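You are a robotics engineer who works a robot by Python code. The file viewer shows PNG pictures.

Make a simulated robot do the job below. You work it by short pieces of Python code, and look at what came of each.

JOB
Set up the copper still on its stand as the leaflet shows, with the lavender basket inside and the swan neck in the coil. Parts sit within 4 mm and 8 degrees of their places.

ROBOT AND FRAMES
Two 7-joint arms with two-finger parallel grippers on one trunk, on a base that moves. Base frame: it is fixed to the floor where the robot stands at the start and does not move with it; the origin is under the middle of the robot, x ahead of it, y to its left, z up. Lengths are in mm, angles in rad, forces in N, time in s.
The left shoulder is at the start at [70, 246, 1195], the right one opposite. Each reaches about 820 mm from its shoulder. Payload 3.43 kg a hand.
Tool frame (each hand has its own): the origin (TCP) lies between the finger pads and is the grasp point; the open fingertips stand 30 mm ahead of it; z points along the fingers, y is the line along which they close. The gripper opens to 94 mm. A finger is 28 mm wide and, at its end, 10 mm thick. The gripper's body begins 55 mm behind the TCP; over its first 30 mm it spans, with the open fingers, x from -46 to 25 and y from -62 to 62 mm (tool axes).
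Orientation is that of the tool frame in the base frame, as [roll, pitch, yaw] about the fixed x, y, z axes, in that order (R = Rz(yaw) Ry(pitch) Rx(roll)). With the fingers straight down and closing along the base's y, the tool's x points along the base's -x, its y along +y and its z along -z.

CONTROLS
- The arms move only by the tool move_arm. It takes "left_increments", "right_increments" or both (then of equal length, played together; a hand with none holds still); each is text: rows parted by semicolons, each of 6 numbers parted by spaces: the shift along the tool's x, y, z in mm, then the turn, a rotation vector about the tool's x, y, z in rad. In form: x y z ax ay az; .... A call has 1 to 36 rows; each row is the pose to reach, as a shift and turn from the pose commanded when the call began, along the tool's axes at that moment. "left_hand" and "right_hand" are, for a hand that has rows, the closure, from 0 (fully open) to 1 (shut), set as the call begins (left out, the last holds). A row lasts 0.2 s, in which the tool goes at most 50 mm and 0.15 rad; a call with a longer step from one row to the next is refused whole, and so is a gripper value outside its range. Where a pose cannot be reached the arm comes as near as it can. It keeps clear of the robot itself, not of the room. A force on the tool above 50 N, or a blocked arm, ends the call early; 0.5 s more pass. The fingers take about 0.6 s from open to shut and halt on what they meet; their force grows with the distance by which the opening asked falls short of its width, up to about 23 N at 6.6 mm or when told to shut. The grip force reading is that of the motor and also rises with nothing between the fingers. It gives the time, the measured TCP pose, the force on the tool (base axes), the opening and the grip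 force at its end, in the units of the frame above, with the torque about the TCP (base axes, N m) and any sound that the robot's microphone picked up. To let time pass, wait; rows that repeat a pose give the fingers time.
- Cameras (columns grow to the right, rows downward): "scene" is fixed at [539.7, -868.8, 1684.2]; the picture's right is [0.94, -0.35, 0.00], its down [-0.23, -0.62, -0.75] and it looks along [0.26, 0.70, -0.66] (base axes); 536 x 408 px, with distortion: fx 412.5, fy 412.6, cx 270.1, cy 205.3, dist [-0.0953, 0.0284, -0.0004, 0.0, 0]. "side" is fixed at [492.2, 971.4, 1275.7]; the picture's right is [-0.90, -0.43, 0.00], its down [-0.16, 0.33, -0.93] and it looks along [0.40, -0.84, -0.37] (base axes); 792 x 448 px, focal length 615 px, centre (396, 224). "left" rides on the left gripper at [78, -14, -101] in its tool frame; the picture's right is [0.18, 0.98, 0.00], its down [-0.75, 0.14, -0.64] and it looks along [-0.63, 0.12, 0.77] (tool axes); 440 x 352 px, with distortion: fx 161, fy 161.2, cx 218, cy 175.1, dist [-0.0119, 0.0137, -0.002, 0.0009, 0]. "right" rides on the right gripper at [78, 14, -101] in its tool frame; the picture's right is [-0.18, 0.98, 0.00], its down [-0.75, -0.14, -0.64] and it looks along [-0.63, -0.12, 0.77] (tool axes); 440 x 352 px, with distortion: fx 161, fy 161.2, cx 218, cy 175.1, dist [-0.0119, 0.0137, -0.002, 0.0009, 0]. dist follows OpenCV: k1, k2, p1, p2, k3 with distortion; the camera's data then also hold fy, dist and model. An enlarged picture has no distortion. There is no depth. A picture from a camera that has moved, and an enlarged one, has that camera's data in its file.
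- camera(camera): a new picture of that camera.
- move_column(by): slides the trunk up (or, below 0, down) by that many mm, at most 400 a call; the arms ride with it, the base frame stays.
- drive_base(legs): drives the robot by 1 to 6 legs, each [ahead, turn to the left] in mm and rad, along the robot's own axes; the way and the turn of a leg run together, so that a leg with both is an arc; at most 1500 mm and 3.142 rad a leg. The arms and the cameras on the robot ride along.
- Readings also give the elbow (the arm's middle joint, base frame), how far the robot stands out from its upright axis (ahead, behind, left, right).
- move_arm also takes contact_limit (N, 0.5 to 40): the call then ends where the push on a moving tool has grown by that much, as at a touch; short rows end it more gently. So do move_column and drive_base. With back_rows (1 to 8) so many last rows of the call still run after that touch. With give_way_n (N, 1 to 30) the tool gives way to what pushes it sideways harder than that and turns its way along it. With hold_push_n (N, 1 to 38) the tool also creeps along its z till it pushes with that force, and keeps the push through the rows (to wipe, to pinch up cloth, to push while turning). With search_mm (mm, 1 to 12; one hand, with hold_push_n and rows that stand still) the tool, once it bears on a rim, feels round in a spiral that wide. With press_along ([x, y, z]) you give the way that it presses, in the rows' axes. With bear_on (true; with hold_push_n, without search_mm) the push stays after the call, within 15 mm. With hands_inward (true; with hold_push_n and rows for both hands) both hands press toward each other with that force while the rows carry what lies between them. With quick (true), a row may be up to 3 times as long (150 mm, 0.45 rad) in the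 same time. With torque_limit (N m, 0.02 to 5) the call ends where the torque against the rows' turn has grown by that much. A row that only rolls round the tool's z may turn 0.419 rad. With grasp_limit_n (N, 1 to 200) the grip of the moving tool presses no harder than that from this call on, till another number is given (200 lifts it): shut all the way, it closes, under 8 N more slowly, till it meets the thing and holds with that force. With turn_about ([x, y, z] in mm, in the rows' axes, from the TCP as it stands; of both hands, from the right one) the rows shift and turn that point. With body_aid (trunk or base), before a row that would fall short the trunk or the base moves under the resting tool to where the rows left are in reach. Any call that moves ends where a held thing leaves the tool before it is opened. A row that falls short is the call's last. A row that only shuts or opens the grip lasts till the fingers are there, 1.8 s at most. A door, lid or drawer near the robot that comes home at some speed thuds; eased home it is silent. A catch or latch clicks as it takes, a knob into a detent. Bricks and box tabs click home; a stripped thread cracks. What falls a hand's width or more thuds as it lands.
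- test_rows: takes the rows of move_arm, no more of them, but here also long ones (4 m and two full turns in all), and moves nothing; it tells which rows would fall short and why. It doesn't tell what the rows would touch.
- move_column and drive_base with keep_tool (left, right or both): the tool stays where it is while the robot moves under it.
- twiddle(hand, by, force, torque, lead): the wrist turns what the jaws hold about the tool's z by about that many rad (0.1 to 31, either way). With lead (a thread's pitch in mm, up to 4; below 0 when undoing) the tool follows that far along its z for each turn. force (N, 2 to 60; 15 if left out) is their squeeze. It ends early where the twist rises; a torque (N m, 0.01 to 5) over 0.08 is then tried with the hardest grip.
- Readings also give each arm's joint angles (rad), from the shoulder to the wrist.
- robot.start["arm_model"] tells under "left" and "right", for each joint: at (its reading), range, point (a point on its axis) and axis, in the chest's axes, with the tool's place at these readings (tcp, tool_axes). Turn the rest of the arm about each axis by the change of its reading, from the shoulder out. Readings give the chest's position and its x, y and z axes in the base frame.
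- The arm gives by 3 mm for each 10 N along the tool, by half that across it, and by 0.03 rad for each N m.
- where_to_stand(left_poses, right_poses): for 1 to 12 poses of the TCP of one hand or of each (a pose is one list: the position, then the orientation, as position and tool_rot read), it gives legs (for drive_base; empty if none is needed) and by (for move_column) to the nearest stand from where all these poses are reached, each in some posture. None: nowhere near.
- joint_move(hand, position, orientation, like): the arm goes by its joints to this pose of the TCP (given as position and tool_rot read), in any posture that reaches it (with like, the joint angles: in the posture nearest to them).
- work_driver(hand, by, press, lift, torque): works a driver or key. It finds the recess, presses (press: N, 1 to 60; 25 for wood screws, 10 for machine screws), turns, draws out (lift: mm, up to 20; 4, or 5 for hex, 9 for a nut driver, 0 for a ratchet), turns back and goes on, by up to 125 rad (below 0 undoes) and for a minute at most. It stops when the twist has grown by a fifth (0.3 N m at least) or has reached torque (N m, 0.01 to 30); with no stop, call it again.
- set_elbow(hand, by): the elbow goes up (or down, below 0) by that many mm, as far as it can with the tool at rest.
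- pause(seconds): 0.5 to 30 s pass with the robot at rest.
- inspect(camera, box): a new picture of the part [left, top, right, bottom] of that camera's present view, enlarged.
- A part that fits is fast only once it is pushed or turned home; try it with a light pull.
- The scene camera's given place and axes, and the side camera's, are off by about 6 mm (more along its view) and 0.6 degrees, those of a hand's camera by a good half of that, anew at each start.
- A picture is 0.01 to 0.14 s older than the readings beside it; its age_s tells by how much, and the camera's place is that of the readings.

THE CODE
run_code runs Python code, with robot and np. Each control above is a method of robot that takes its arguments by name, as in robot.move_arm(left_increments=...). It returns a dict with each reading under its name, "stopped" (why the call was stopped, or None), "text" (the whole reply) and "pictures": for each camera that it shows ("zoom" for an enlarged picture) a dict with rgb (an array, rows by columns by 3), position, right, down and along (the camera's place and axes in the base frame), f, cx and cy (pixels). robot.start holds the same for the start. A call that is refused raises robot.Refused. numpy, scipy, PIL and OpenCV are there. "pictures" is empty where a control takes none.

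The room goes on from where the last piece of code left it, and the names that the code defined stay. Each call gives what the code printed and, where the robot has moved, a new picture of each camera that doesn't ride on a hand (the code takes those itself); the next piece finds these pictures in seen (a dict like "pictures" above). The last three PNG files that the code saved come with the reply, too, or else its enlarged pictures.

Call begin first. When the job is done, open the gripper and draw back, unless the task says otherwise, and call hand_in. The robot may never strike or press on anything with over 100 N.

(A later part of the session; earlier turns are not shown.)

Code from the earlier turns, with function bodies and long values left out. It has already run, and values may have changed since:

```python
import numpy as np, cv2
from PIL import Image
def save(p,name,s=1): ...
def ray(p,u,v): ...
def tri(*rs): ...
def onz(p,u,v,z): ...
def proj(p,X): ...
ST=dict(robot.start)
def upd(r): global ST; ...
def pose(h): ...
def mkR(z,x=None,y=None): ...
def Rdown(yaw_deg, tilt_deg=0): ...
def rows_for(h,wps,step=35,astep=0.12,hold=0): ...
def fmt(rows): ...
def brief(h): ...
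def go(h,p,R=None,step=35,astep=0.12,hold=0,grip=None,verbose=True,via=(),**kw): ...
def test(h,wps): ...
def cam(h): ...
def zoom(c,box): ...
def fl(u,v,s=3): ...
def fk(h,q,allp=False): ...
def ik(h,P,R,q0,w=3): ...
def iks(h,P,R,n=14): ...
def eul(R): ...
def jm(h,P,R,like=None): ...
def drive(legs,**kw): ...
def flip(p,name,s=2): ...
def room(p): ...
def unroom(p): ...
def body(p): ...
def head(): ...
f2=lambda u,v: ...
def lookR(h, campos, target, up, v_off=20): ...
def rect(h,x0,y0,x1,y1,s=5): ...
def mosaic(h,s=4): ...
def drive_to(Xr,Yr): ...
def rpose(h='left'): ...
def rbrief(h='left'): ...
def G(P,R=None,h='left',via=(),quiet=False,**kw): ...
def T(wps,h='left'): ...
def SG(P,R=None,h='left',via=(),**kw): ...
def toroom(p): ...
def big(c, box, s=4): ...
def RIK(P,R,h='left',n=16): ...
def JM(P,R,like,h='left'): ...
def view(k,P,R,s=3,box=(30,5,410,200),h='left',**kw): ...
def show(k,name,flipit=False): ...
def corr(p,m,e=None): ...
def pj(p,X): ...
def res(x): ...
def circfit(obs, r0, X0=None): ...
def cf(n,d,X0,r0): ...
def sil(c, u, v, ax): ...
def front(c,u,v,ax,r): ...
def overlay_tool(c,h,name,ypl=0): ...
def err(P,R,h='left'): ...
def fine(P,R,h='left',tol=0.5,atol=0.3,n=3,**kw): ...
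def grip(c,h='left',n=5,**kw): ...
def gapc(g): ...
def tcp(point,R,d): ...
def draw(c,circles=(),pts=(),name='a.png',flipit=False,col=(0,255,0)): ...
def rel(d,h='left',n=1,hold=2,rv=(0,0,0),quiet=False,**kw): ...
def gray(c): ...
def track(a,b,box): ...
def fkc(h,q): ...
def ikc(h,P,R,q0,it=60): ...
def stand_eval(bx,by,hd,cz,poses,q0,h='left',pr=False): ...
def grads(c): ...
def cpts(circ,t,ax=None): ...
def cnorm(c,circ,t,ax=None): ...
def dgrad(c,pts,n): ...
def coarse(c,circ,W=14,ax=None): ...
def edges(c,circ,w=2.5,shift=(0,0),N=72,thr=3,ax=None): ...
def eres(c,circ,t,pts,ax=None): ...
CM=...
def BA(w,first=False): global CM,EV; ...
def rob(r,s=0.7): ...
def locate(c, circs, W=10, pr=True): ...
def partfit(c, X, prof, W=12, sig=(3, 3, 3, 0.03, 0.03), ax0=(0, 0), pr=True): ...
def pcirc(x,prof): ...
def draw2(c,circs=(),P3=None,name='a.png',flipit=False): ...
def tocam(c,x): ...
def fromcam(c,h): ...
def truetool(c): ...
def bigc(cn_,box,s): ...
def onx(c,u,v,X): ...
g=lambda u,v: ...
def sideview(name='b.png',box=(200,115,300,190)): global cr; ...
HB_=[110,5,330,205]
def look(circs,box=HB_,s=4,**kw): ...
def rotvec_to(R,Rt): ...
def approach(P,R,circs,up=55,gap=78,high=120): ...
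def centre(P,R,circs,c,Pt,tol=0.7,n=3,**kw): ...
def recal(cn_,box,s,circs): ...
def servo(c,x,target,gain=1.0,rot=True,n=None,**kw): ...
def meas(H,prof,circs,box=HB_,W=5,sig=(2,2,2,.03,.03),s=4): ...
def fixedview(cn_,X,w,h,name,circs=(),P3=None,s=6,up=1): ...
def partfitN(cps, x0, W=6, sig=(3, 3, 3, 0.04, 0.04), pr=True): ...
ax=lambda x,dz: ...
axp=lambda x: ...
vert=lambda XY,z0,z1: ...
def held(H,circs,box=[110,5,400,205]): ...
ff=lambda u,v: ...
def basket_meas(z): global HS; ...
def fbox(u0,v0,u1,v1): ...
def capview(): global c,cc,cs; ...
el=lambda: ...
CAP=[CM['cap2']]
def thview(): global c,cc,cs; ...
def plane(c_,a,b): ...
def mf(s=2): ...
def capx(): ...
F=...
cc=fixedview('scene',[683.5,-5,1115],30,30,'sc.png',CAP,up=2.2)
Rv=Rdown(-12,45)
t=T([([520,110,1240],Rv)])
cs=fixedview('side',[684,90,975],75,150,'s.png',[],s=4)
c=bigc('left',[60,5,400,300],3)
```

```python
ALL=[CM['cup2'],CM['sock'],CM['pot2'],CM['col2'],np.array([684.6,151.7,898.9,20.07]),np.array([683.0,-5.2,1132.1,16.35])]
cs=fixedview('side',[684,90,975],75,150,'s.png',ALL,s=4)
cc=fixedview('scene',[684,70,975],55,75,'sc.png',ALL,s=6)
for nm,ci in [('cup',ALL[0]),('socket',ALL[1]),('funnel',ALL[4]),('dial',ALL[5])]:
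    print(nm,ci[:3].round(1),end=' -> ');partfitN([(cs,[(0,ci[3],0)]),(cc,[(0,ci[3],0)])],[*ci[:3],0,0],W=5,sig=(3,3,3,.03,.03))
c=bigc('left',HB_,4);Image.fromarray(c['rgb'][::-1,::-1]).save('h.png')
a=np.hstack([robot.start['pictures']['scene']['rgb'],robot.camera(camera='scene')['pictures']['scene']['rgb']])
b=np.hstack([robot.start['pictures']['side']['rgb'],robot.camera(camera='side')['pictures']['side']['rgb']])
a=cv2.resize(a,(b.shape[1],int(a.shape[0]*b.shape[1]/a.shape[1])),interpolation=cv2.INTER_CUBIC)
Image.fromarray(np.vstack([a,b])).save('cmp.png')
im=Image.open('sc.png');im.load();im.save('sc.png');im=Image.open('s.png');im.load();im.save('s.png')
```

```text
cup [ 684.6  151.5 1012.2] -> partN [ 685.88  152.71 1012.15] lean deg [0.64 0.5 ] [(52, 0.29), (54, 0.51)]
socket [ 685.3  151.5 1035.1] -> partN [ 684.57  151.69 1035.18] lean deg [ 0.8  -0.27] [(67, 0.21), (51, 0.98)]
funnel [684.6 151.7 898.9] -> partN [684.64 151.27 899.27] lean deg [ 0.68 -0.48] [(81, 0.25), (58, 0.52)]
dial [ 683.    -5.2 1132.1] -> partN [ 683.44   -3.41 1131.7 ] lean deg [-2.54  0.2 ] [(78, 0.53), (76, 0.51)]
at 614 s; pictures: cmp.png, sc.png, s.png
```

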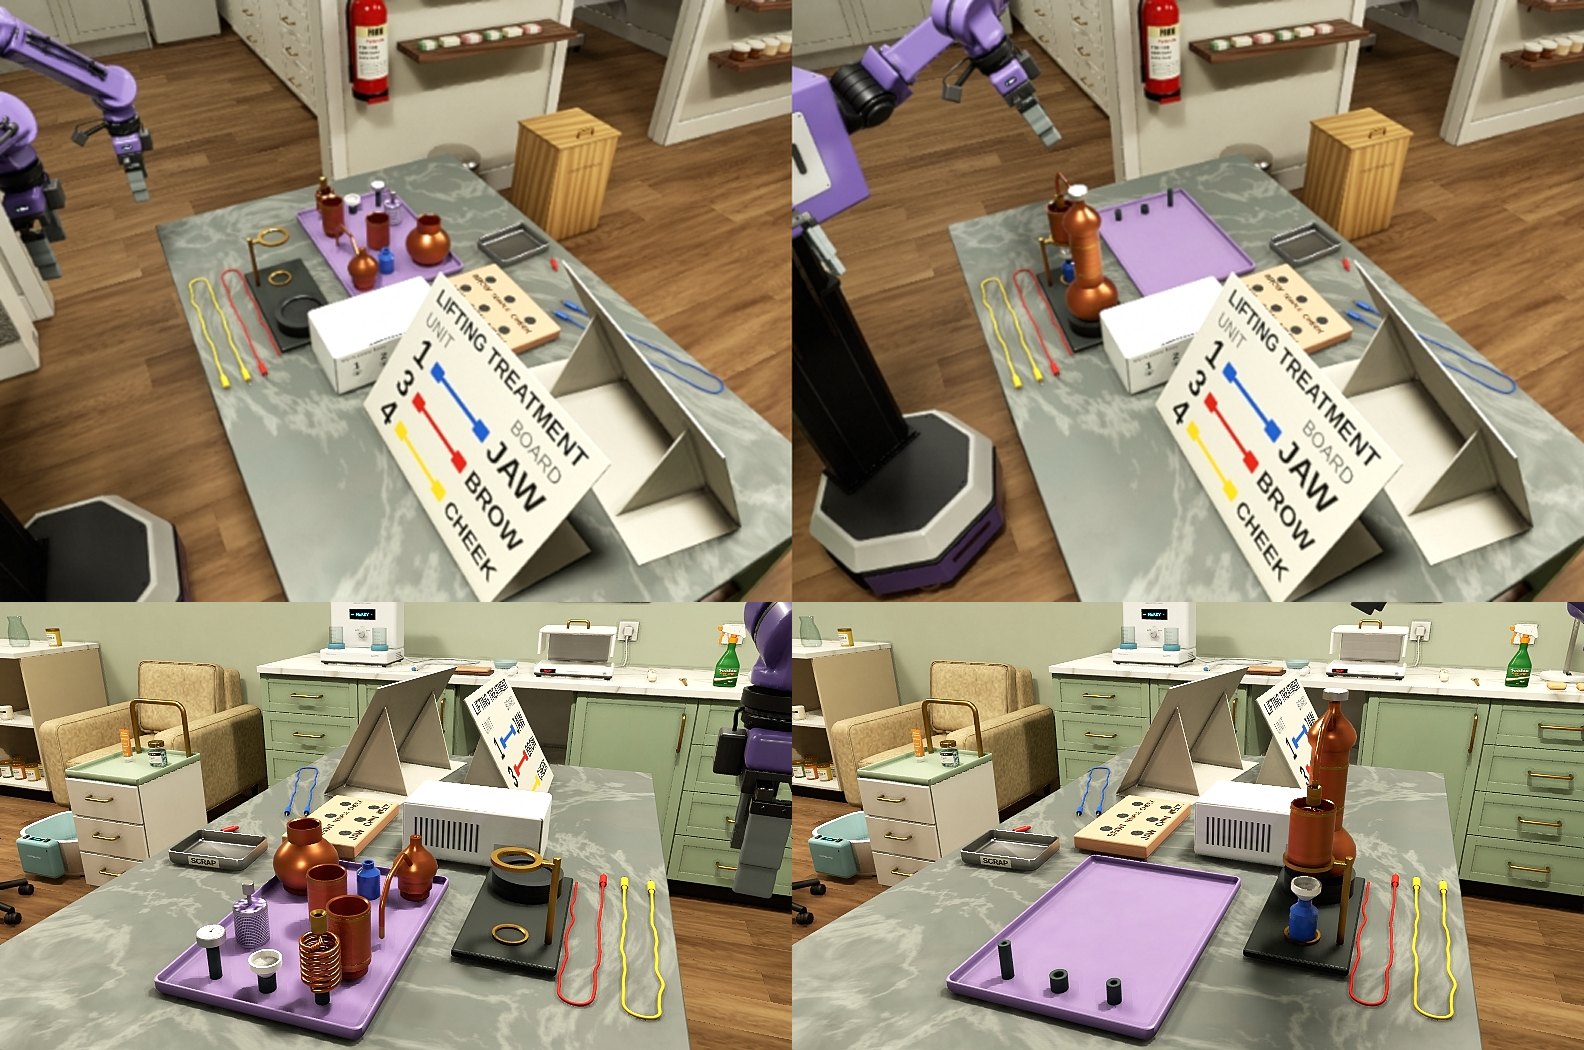

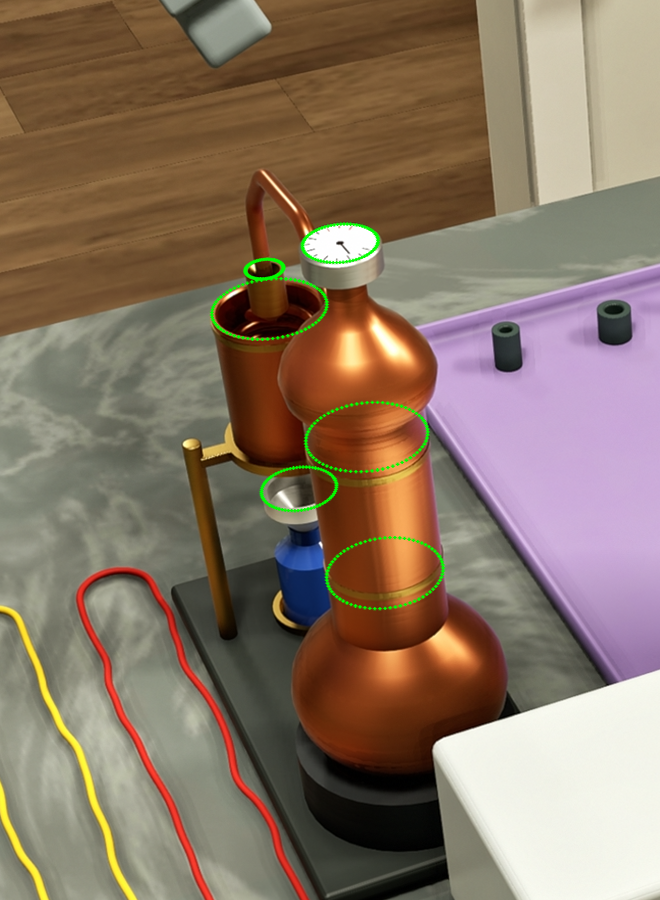

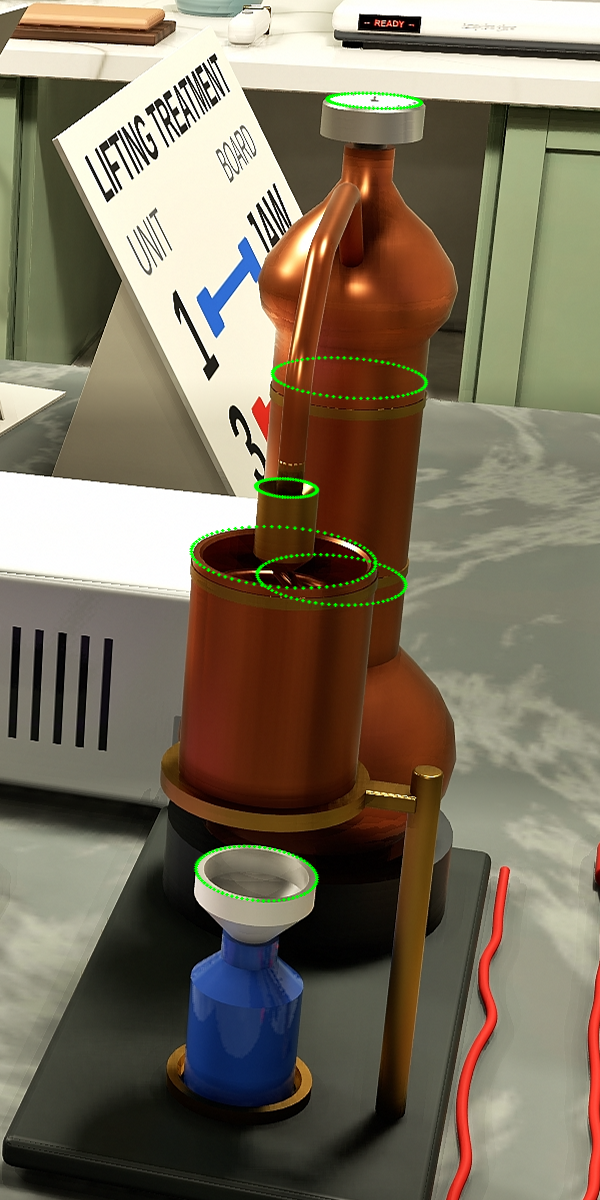

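```python
Rv=Rdown(-5,-10)
Pv=np.array([735,120,1235.])
t=T([([700,60,1270],Rdown(-5,10)),(Pv,Rv)]);print(t)
if 'short' not in t:
    G(Pv,Rv,via=[([700,60,1270],Rdown(-5,10))],step=15,hold=3);el()
c0=bigc('left',[60,5,400,300],1)
def topview(X,z,half,s,box_half=40):
    u,v=pj(c0,np.array([X[0],X[1],z]))[0];q=bigc('left',[max(0,u-box_half),max(0,v-box_half),u+box_half,v+box_half],6)
    g=np.linspace(-half,half,int(2*half*s));YY,XX=np.meshgrid(g+X[1],g+X[0])   # right=+Y', down=+X'
    uv=pj(q,np.c_[XX.ravel(),YY.ravel(),np.full(XX.size,z)]).astype(np.float32)
    return cv2.remap(q['rgb'],uv[:,0].reshape(XX.shape),uv[:,1].reshape(XX.shape),cv2.INTER_CUBIC)
a=topview([685,151.5],1005,40,7);b=topview([683.2,-5],1132,40,7)
L=Image.open('leaf2.png');la=np.array(L.crop((1033-66,1221-66,1033+66,1221+66)).resize((560,560),Image.LANCZOS))[:,:,:3];lb=np.array(L.crop((776-66,1221-66,776+66,1221+66)).resize((560,560),Image.LANCZOS))[:,:,:3]
Image.fromarray(np.vstack([np.hstack([lb,la]),np.hstack([b,a])])).save('cmp.png')
```

```text
every row is in reach
left P[ 738.   120.6 1235.9] yaw -5.3 tilt -9.9 ylean 0.3 F[-0.4  0.2 -0.3] gap 93.9 gf 0.2 stop None
elbow [ 646.  413. 1323.]
at 617 s; pictures: scene, side, cmp.png
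```

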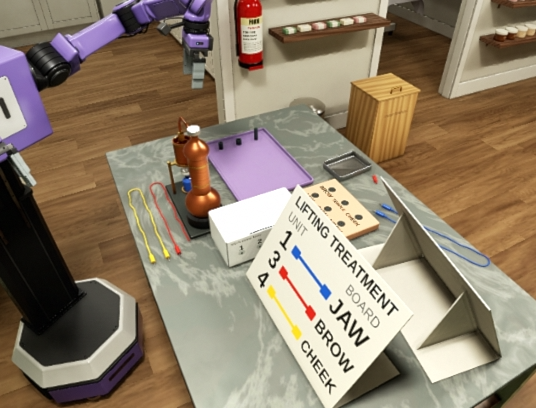

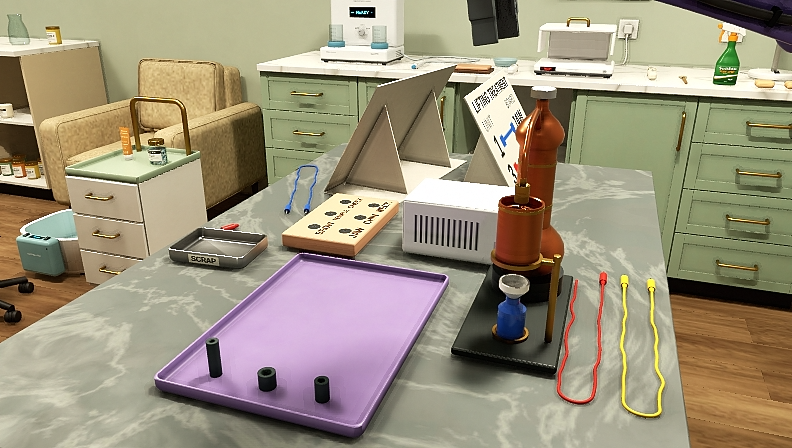

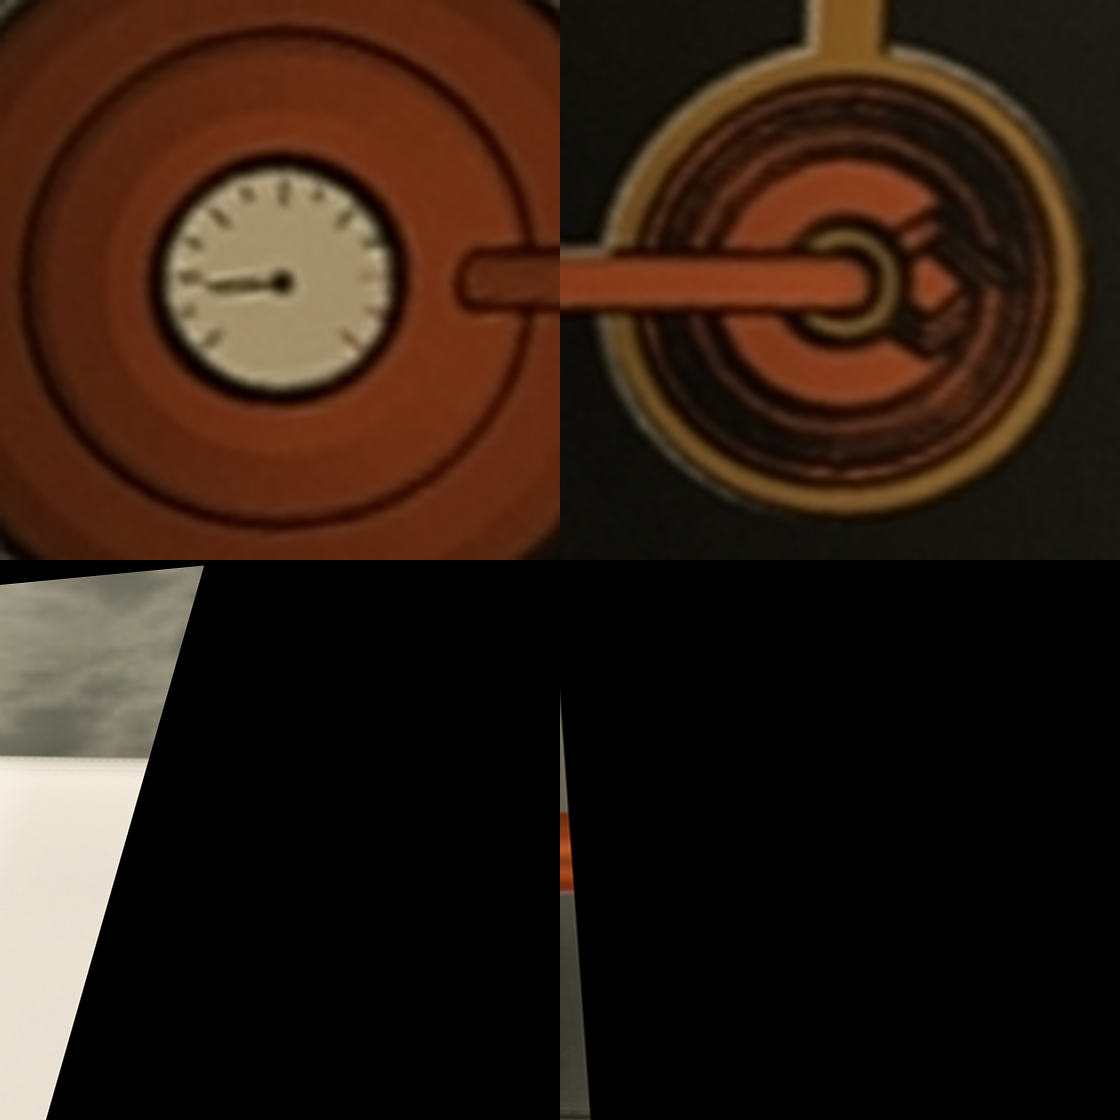

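```python
def topview(X,z,half,s,box_half=40):
    u,v=pj(c0,np.array([X[0],X[1],z]))[0]+[60,5];u,v=int(u),int(v);q=bigc('left',[max(0,u-box_half),max(0,v-box_half),u+box_half,v+box_half],6)
    g=np.linspace(-half,half,int(2*half*s));YY,XX=np.meshgrid(g+X[1],g+X[0])
    uv=pj(q,np.c_[XX.ravel(),YY.ravel(),np.full(XX.size,z)]).astype(np.float32)
    return cv2.remap(q['rgb'],uv[:,0].reshape(XX.shape),uv[:,1].reshape(XX.shape),cv2.INTER_CUBIC)
a=topview([685,151.5],1005,40,7);b=topview([683.2,-5],1132,40,7)
Image.fromarray(np.vstack([np.hstack([lb,la]),np.hstack([b,a])])).save('cmp.png')
```

```text
at 617 s; pictures: cmp.png
```

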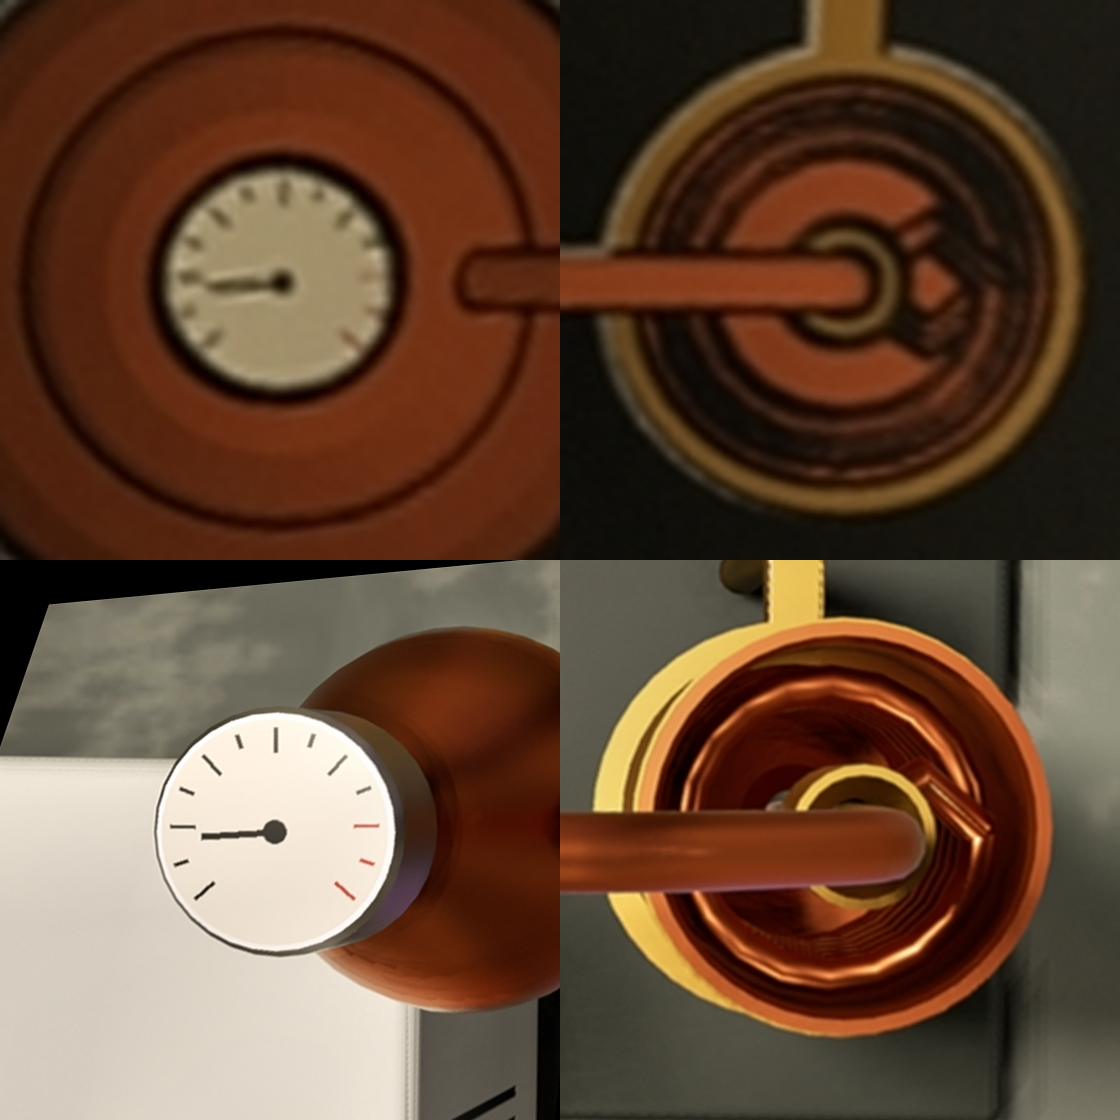

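```python
for Pz,Rz_ in [([700,330,1330],Rdown(0,20)),([760,330,1320],Rdown(0,15)),([760,200,1330],Rdown(-5,10))]:
    t=T([([740,130,1300],Rdown(-5,0)),(Pz,Rz_)]);print(Pz,t[:200])
    if 'short' not in t:
        G(Pz,Rz_,via=[([740,130,1300],Rdown(-5,0))],step=25,hold=2);el();break
r=upd(robot.pause(seconds=3));print(rbrief(),rbrief('right'))
cc=fixedview('scene',[684,70,975],55,75,'sc.png',ALL,s=6)
```

```text
[700, 330, 1330] left hand would fall short: row 2, 3, 4 (row 2: joint 1, 6 at its end (1 is at the shoulder); short by 27.0 mm and 0.052 rad; another posture of the arm reaches the last pose; with body_aid the robot 
[760, 330, 1320] left hand would fall short: row 2, 3, 4 (row 2: joint 1, 6 at its end (1 is at the shoulder); short by 22.0 mm and 0.035 rad; another posture of the arm reaches the last pose; with body_aid the robot 
[760, 200, 1330] left hand would fall short: row 2 (row 2: joint 1, 6 at its end (1 is at the shoulder); short by 26.0 mm and 0.052 rad; another posture of the arm reaches the last pose; with body_aid the robot looks 
left P[ 738.3  120.6 1235.8] yaw -5.3 tilt -9.9 ylean 0.3 F[ 0.2 -0.5 -0.5] gap 93.9 gf 0.0 stop None right P[ 237.6 -140.5 1194.9] yaw -57.3 tilt 24.9 ylean -0.0 F[-0.1  0.1  0. ] gap 93.7 gf 0.0 stop None
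at 620 s; pictures: scene, side, sc.png
```

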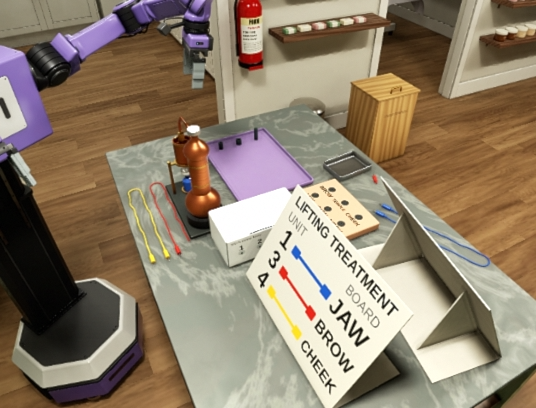

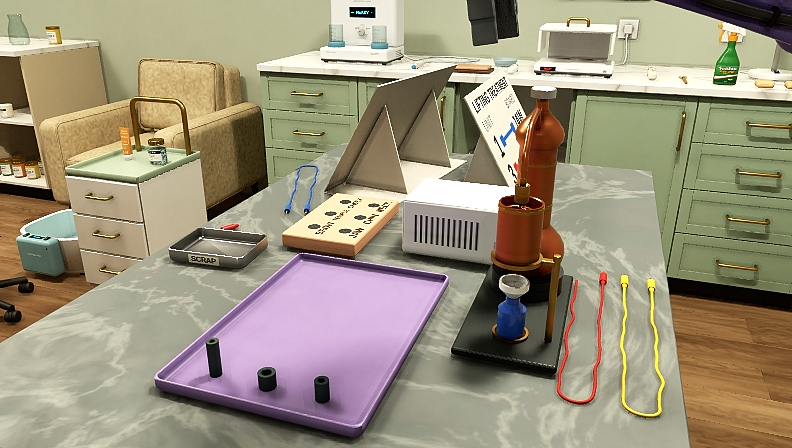

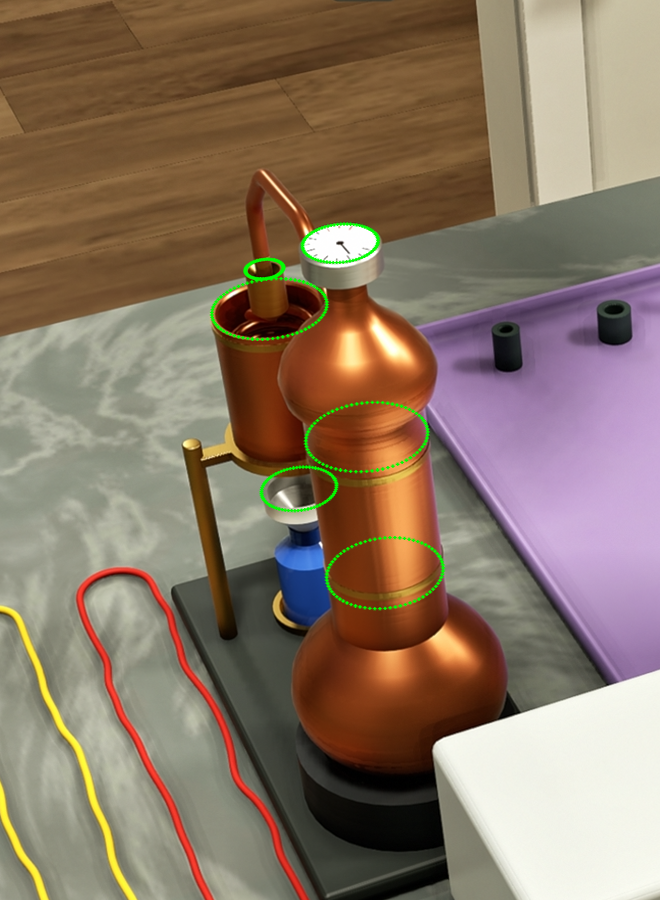

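```python
for via,Pz,Rz_ in [([([790,160,1245],Rdown(-5,15))],[880,330,1270],Rdown(-5,25)),([([800,150,1245],Rdown(-5,15))],[900,300,1240],Rdown(-5,22))]:
    t=T(via+[(Pz,Rz_)]);print(Pz,t[:200])
    if 'short' not in t:
        G(Pz,Rz_,via=via,step=20,hold=2);el();break
r=upd(robot.pause(seconds=3));print(rbrief())
cc=fixedview('scene',[684,70,975],55,75,'sc.png',ALL,s=6)
```

```text
[880, 330, 1270] every row is in reach
left P[ 880.3  329.8 1268.9] yaw -5.2 tilt 24.9 ylean -0.3 F[ 0.5 -0.1  0.5] gap 93.9 gf 0.0 stop None
elbow [ 618.  498. 1209.]
left P[ 880.1  329.6 1268.8] yaw -5.1 tilt 25.0 ylean -0.1 F[-0.1 -0.3 -0.5] gap 93.9 gf 0.1 stop None
at 626 s; pictures: scene, side, sc.png
```

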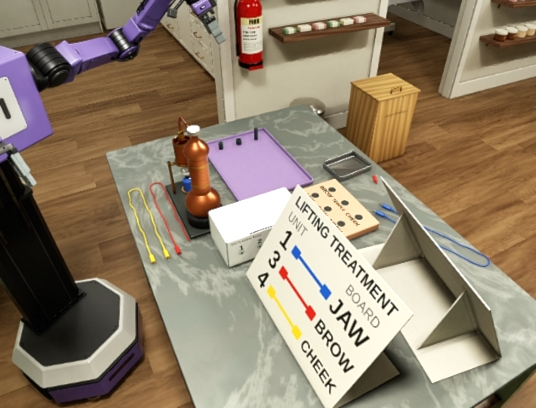

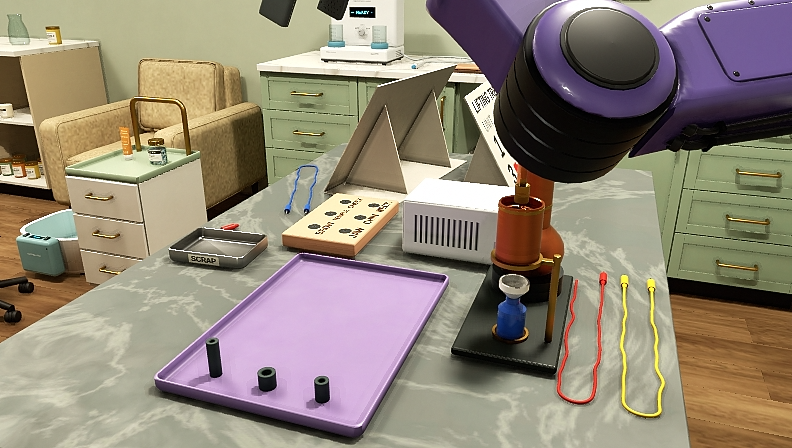

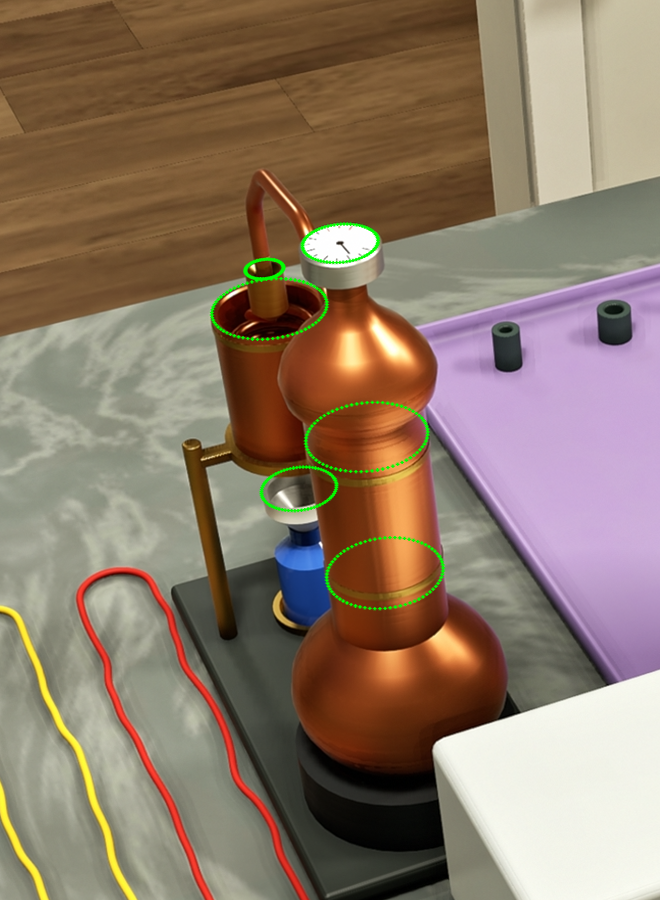

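Request:
hand_in()

```text
Handed in.
```

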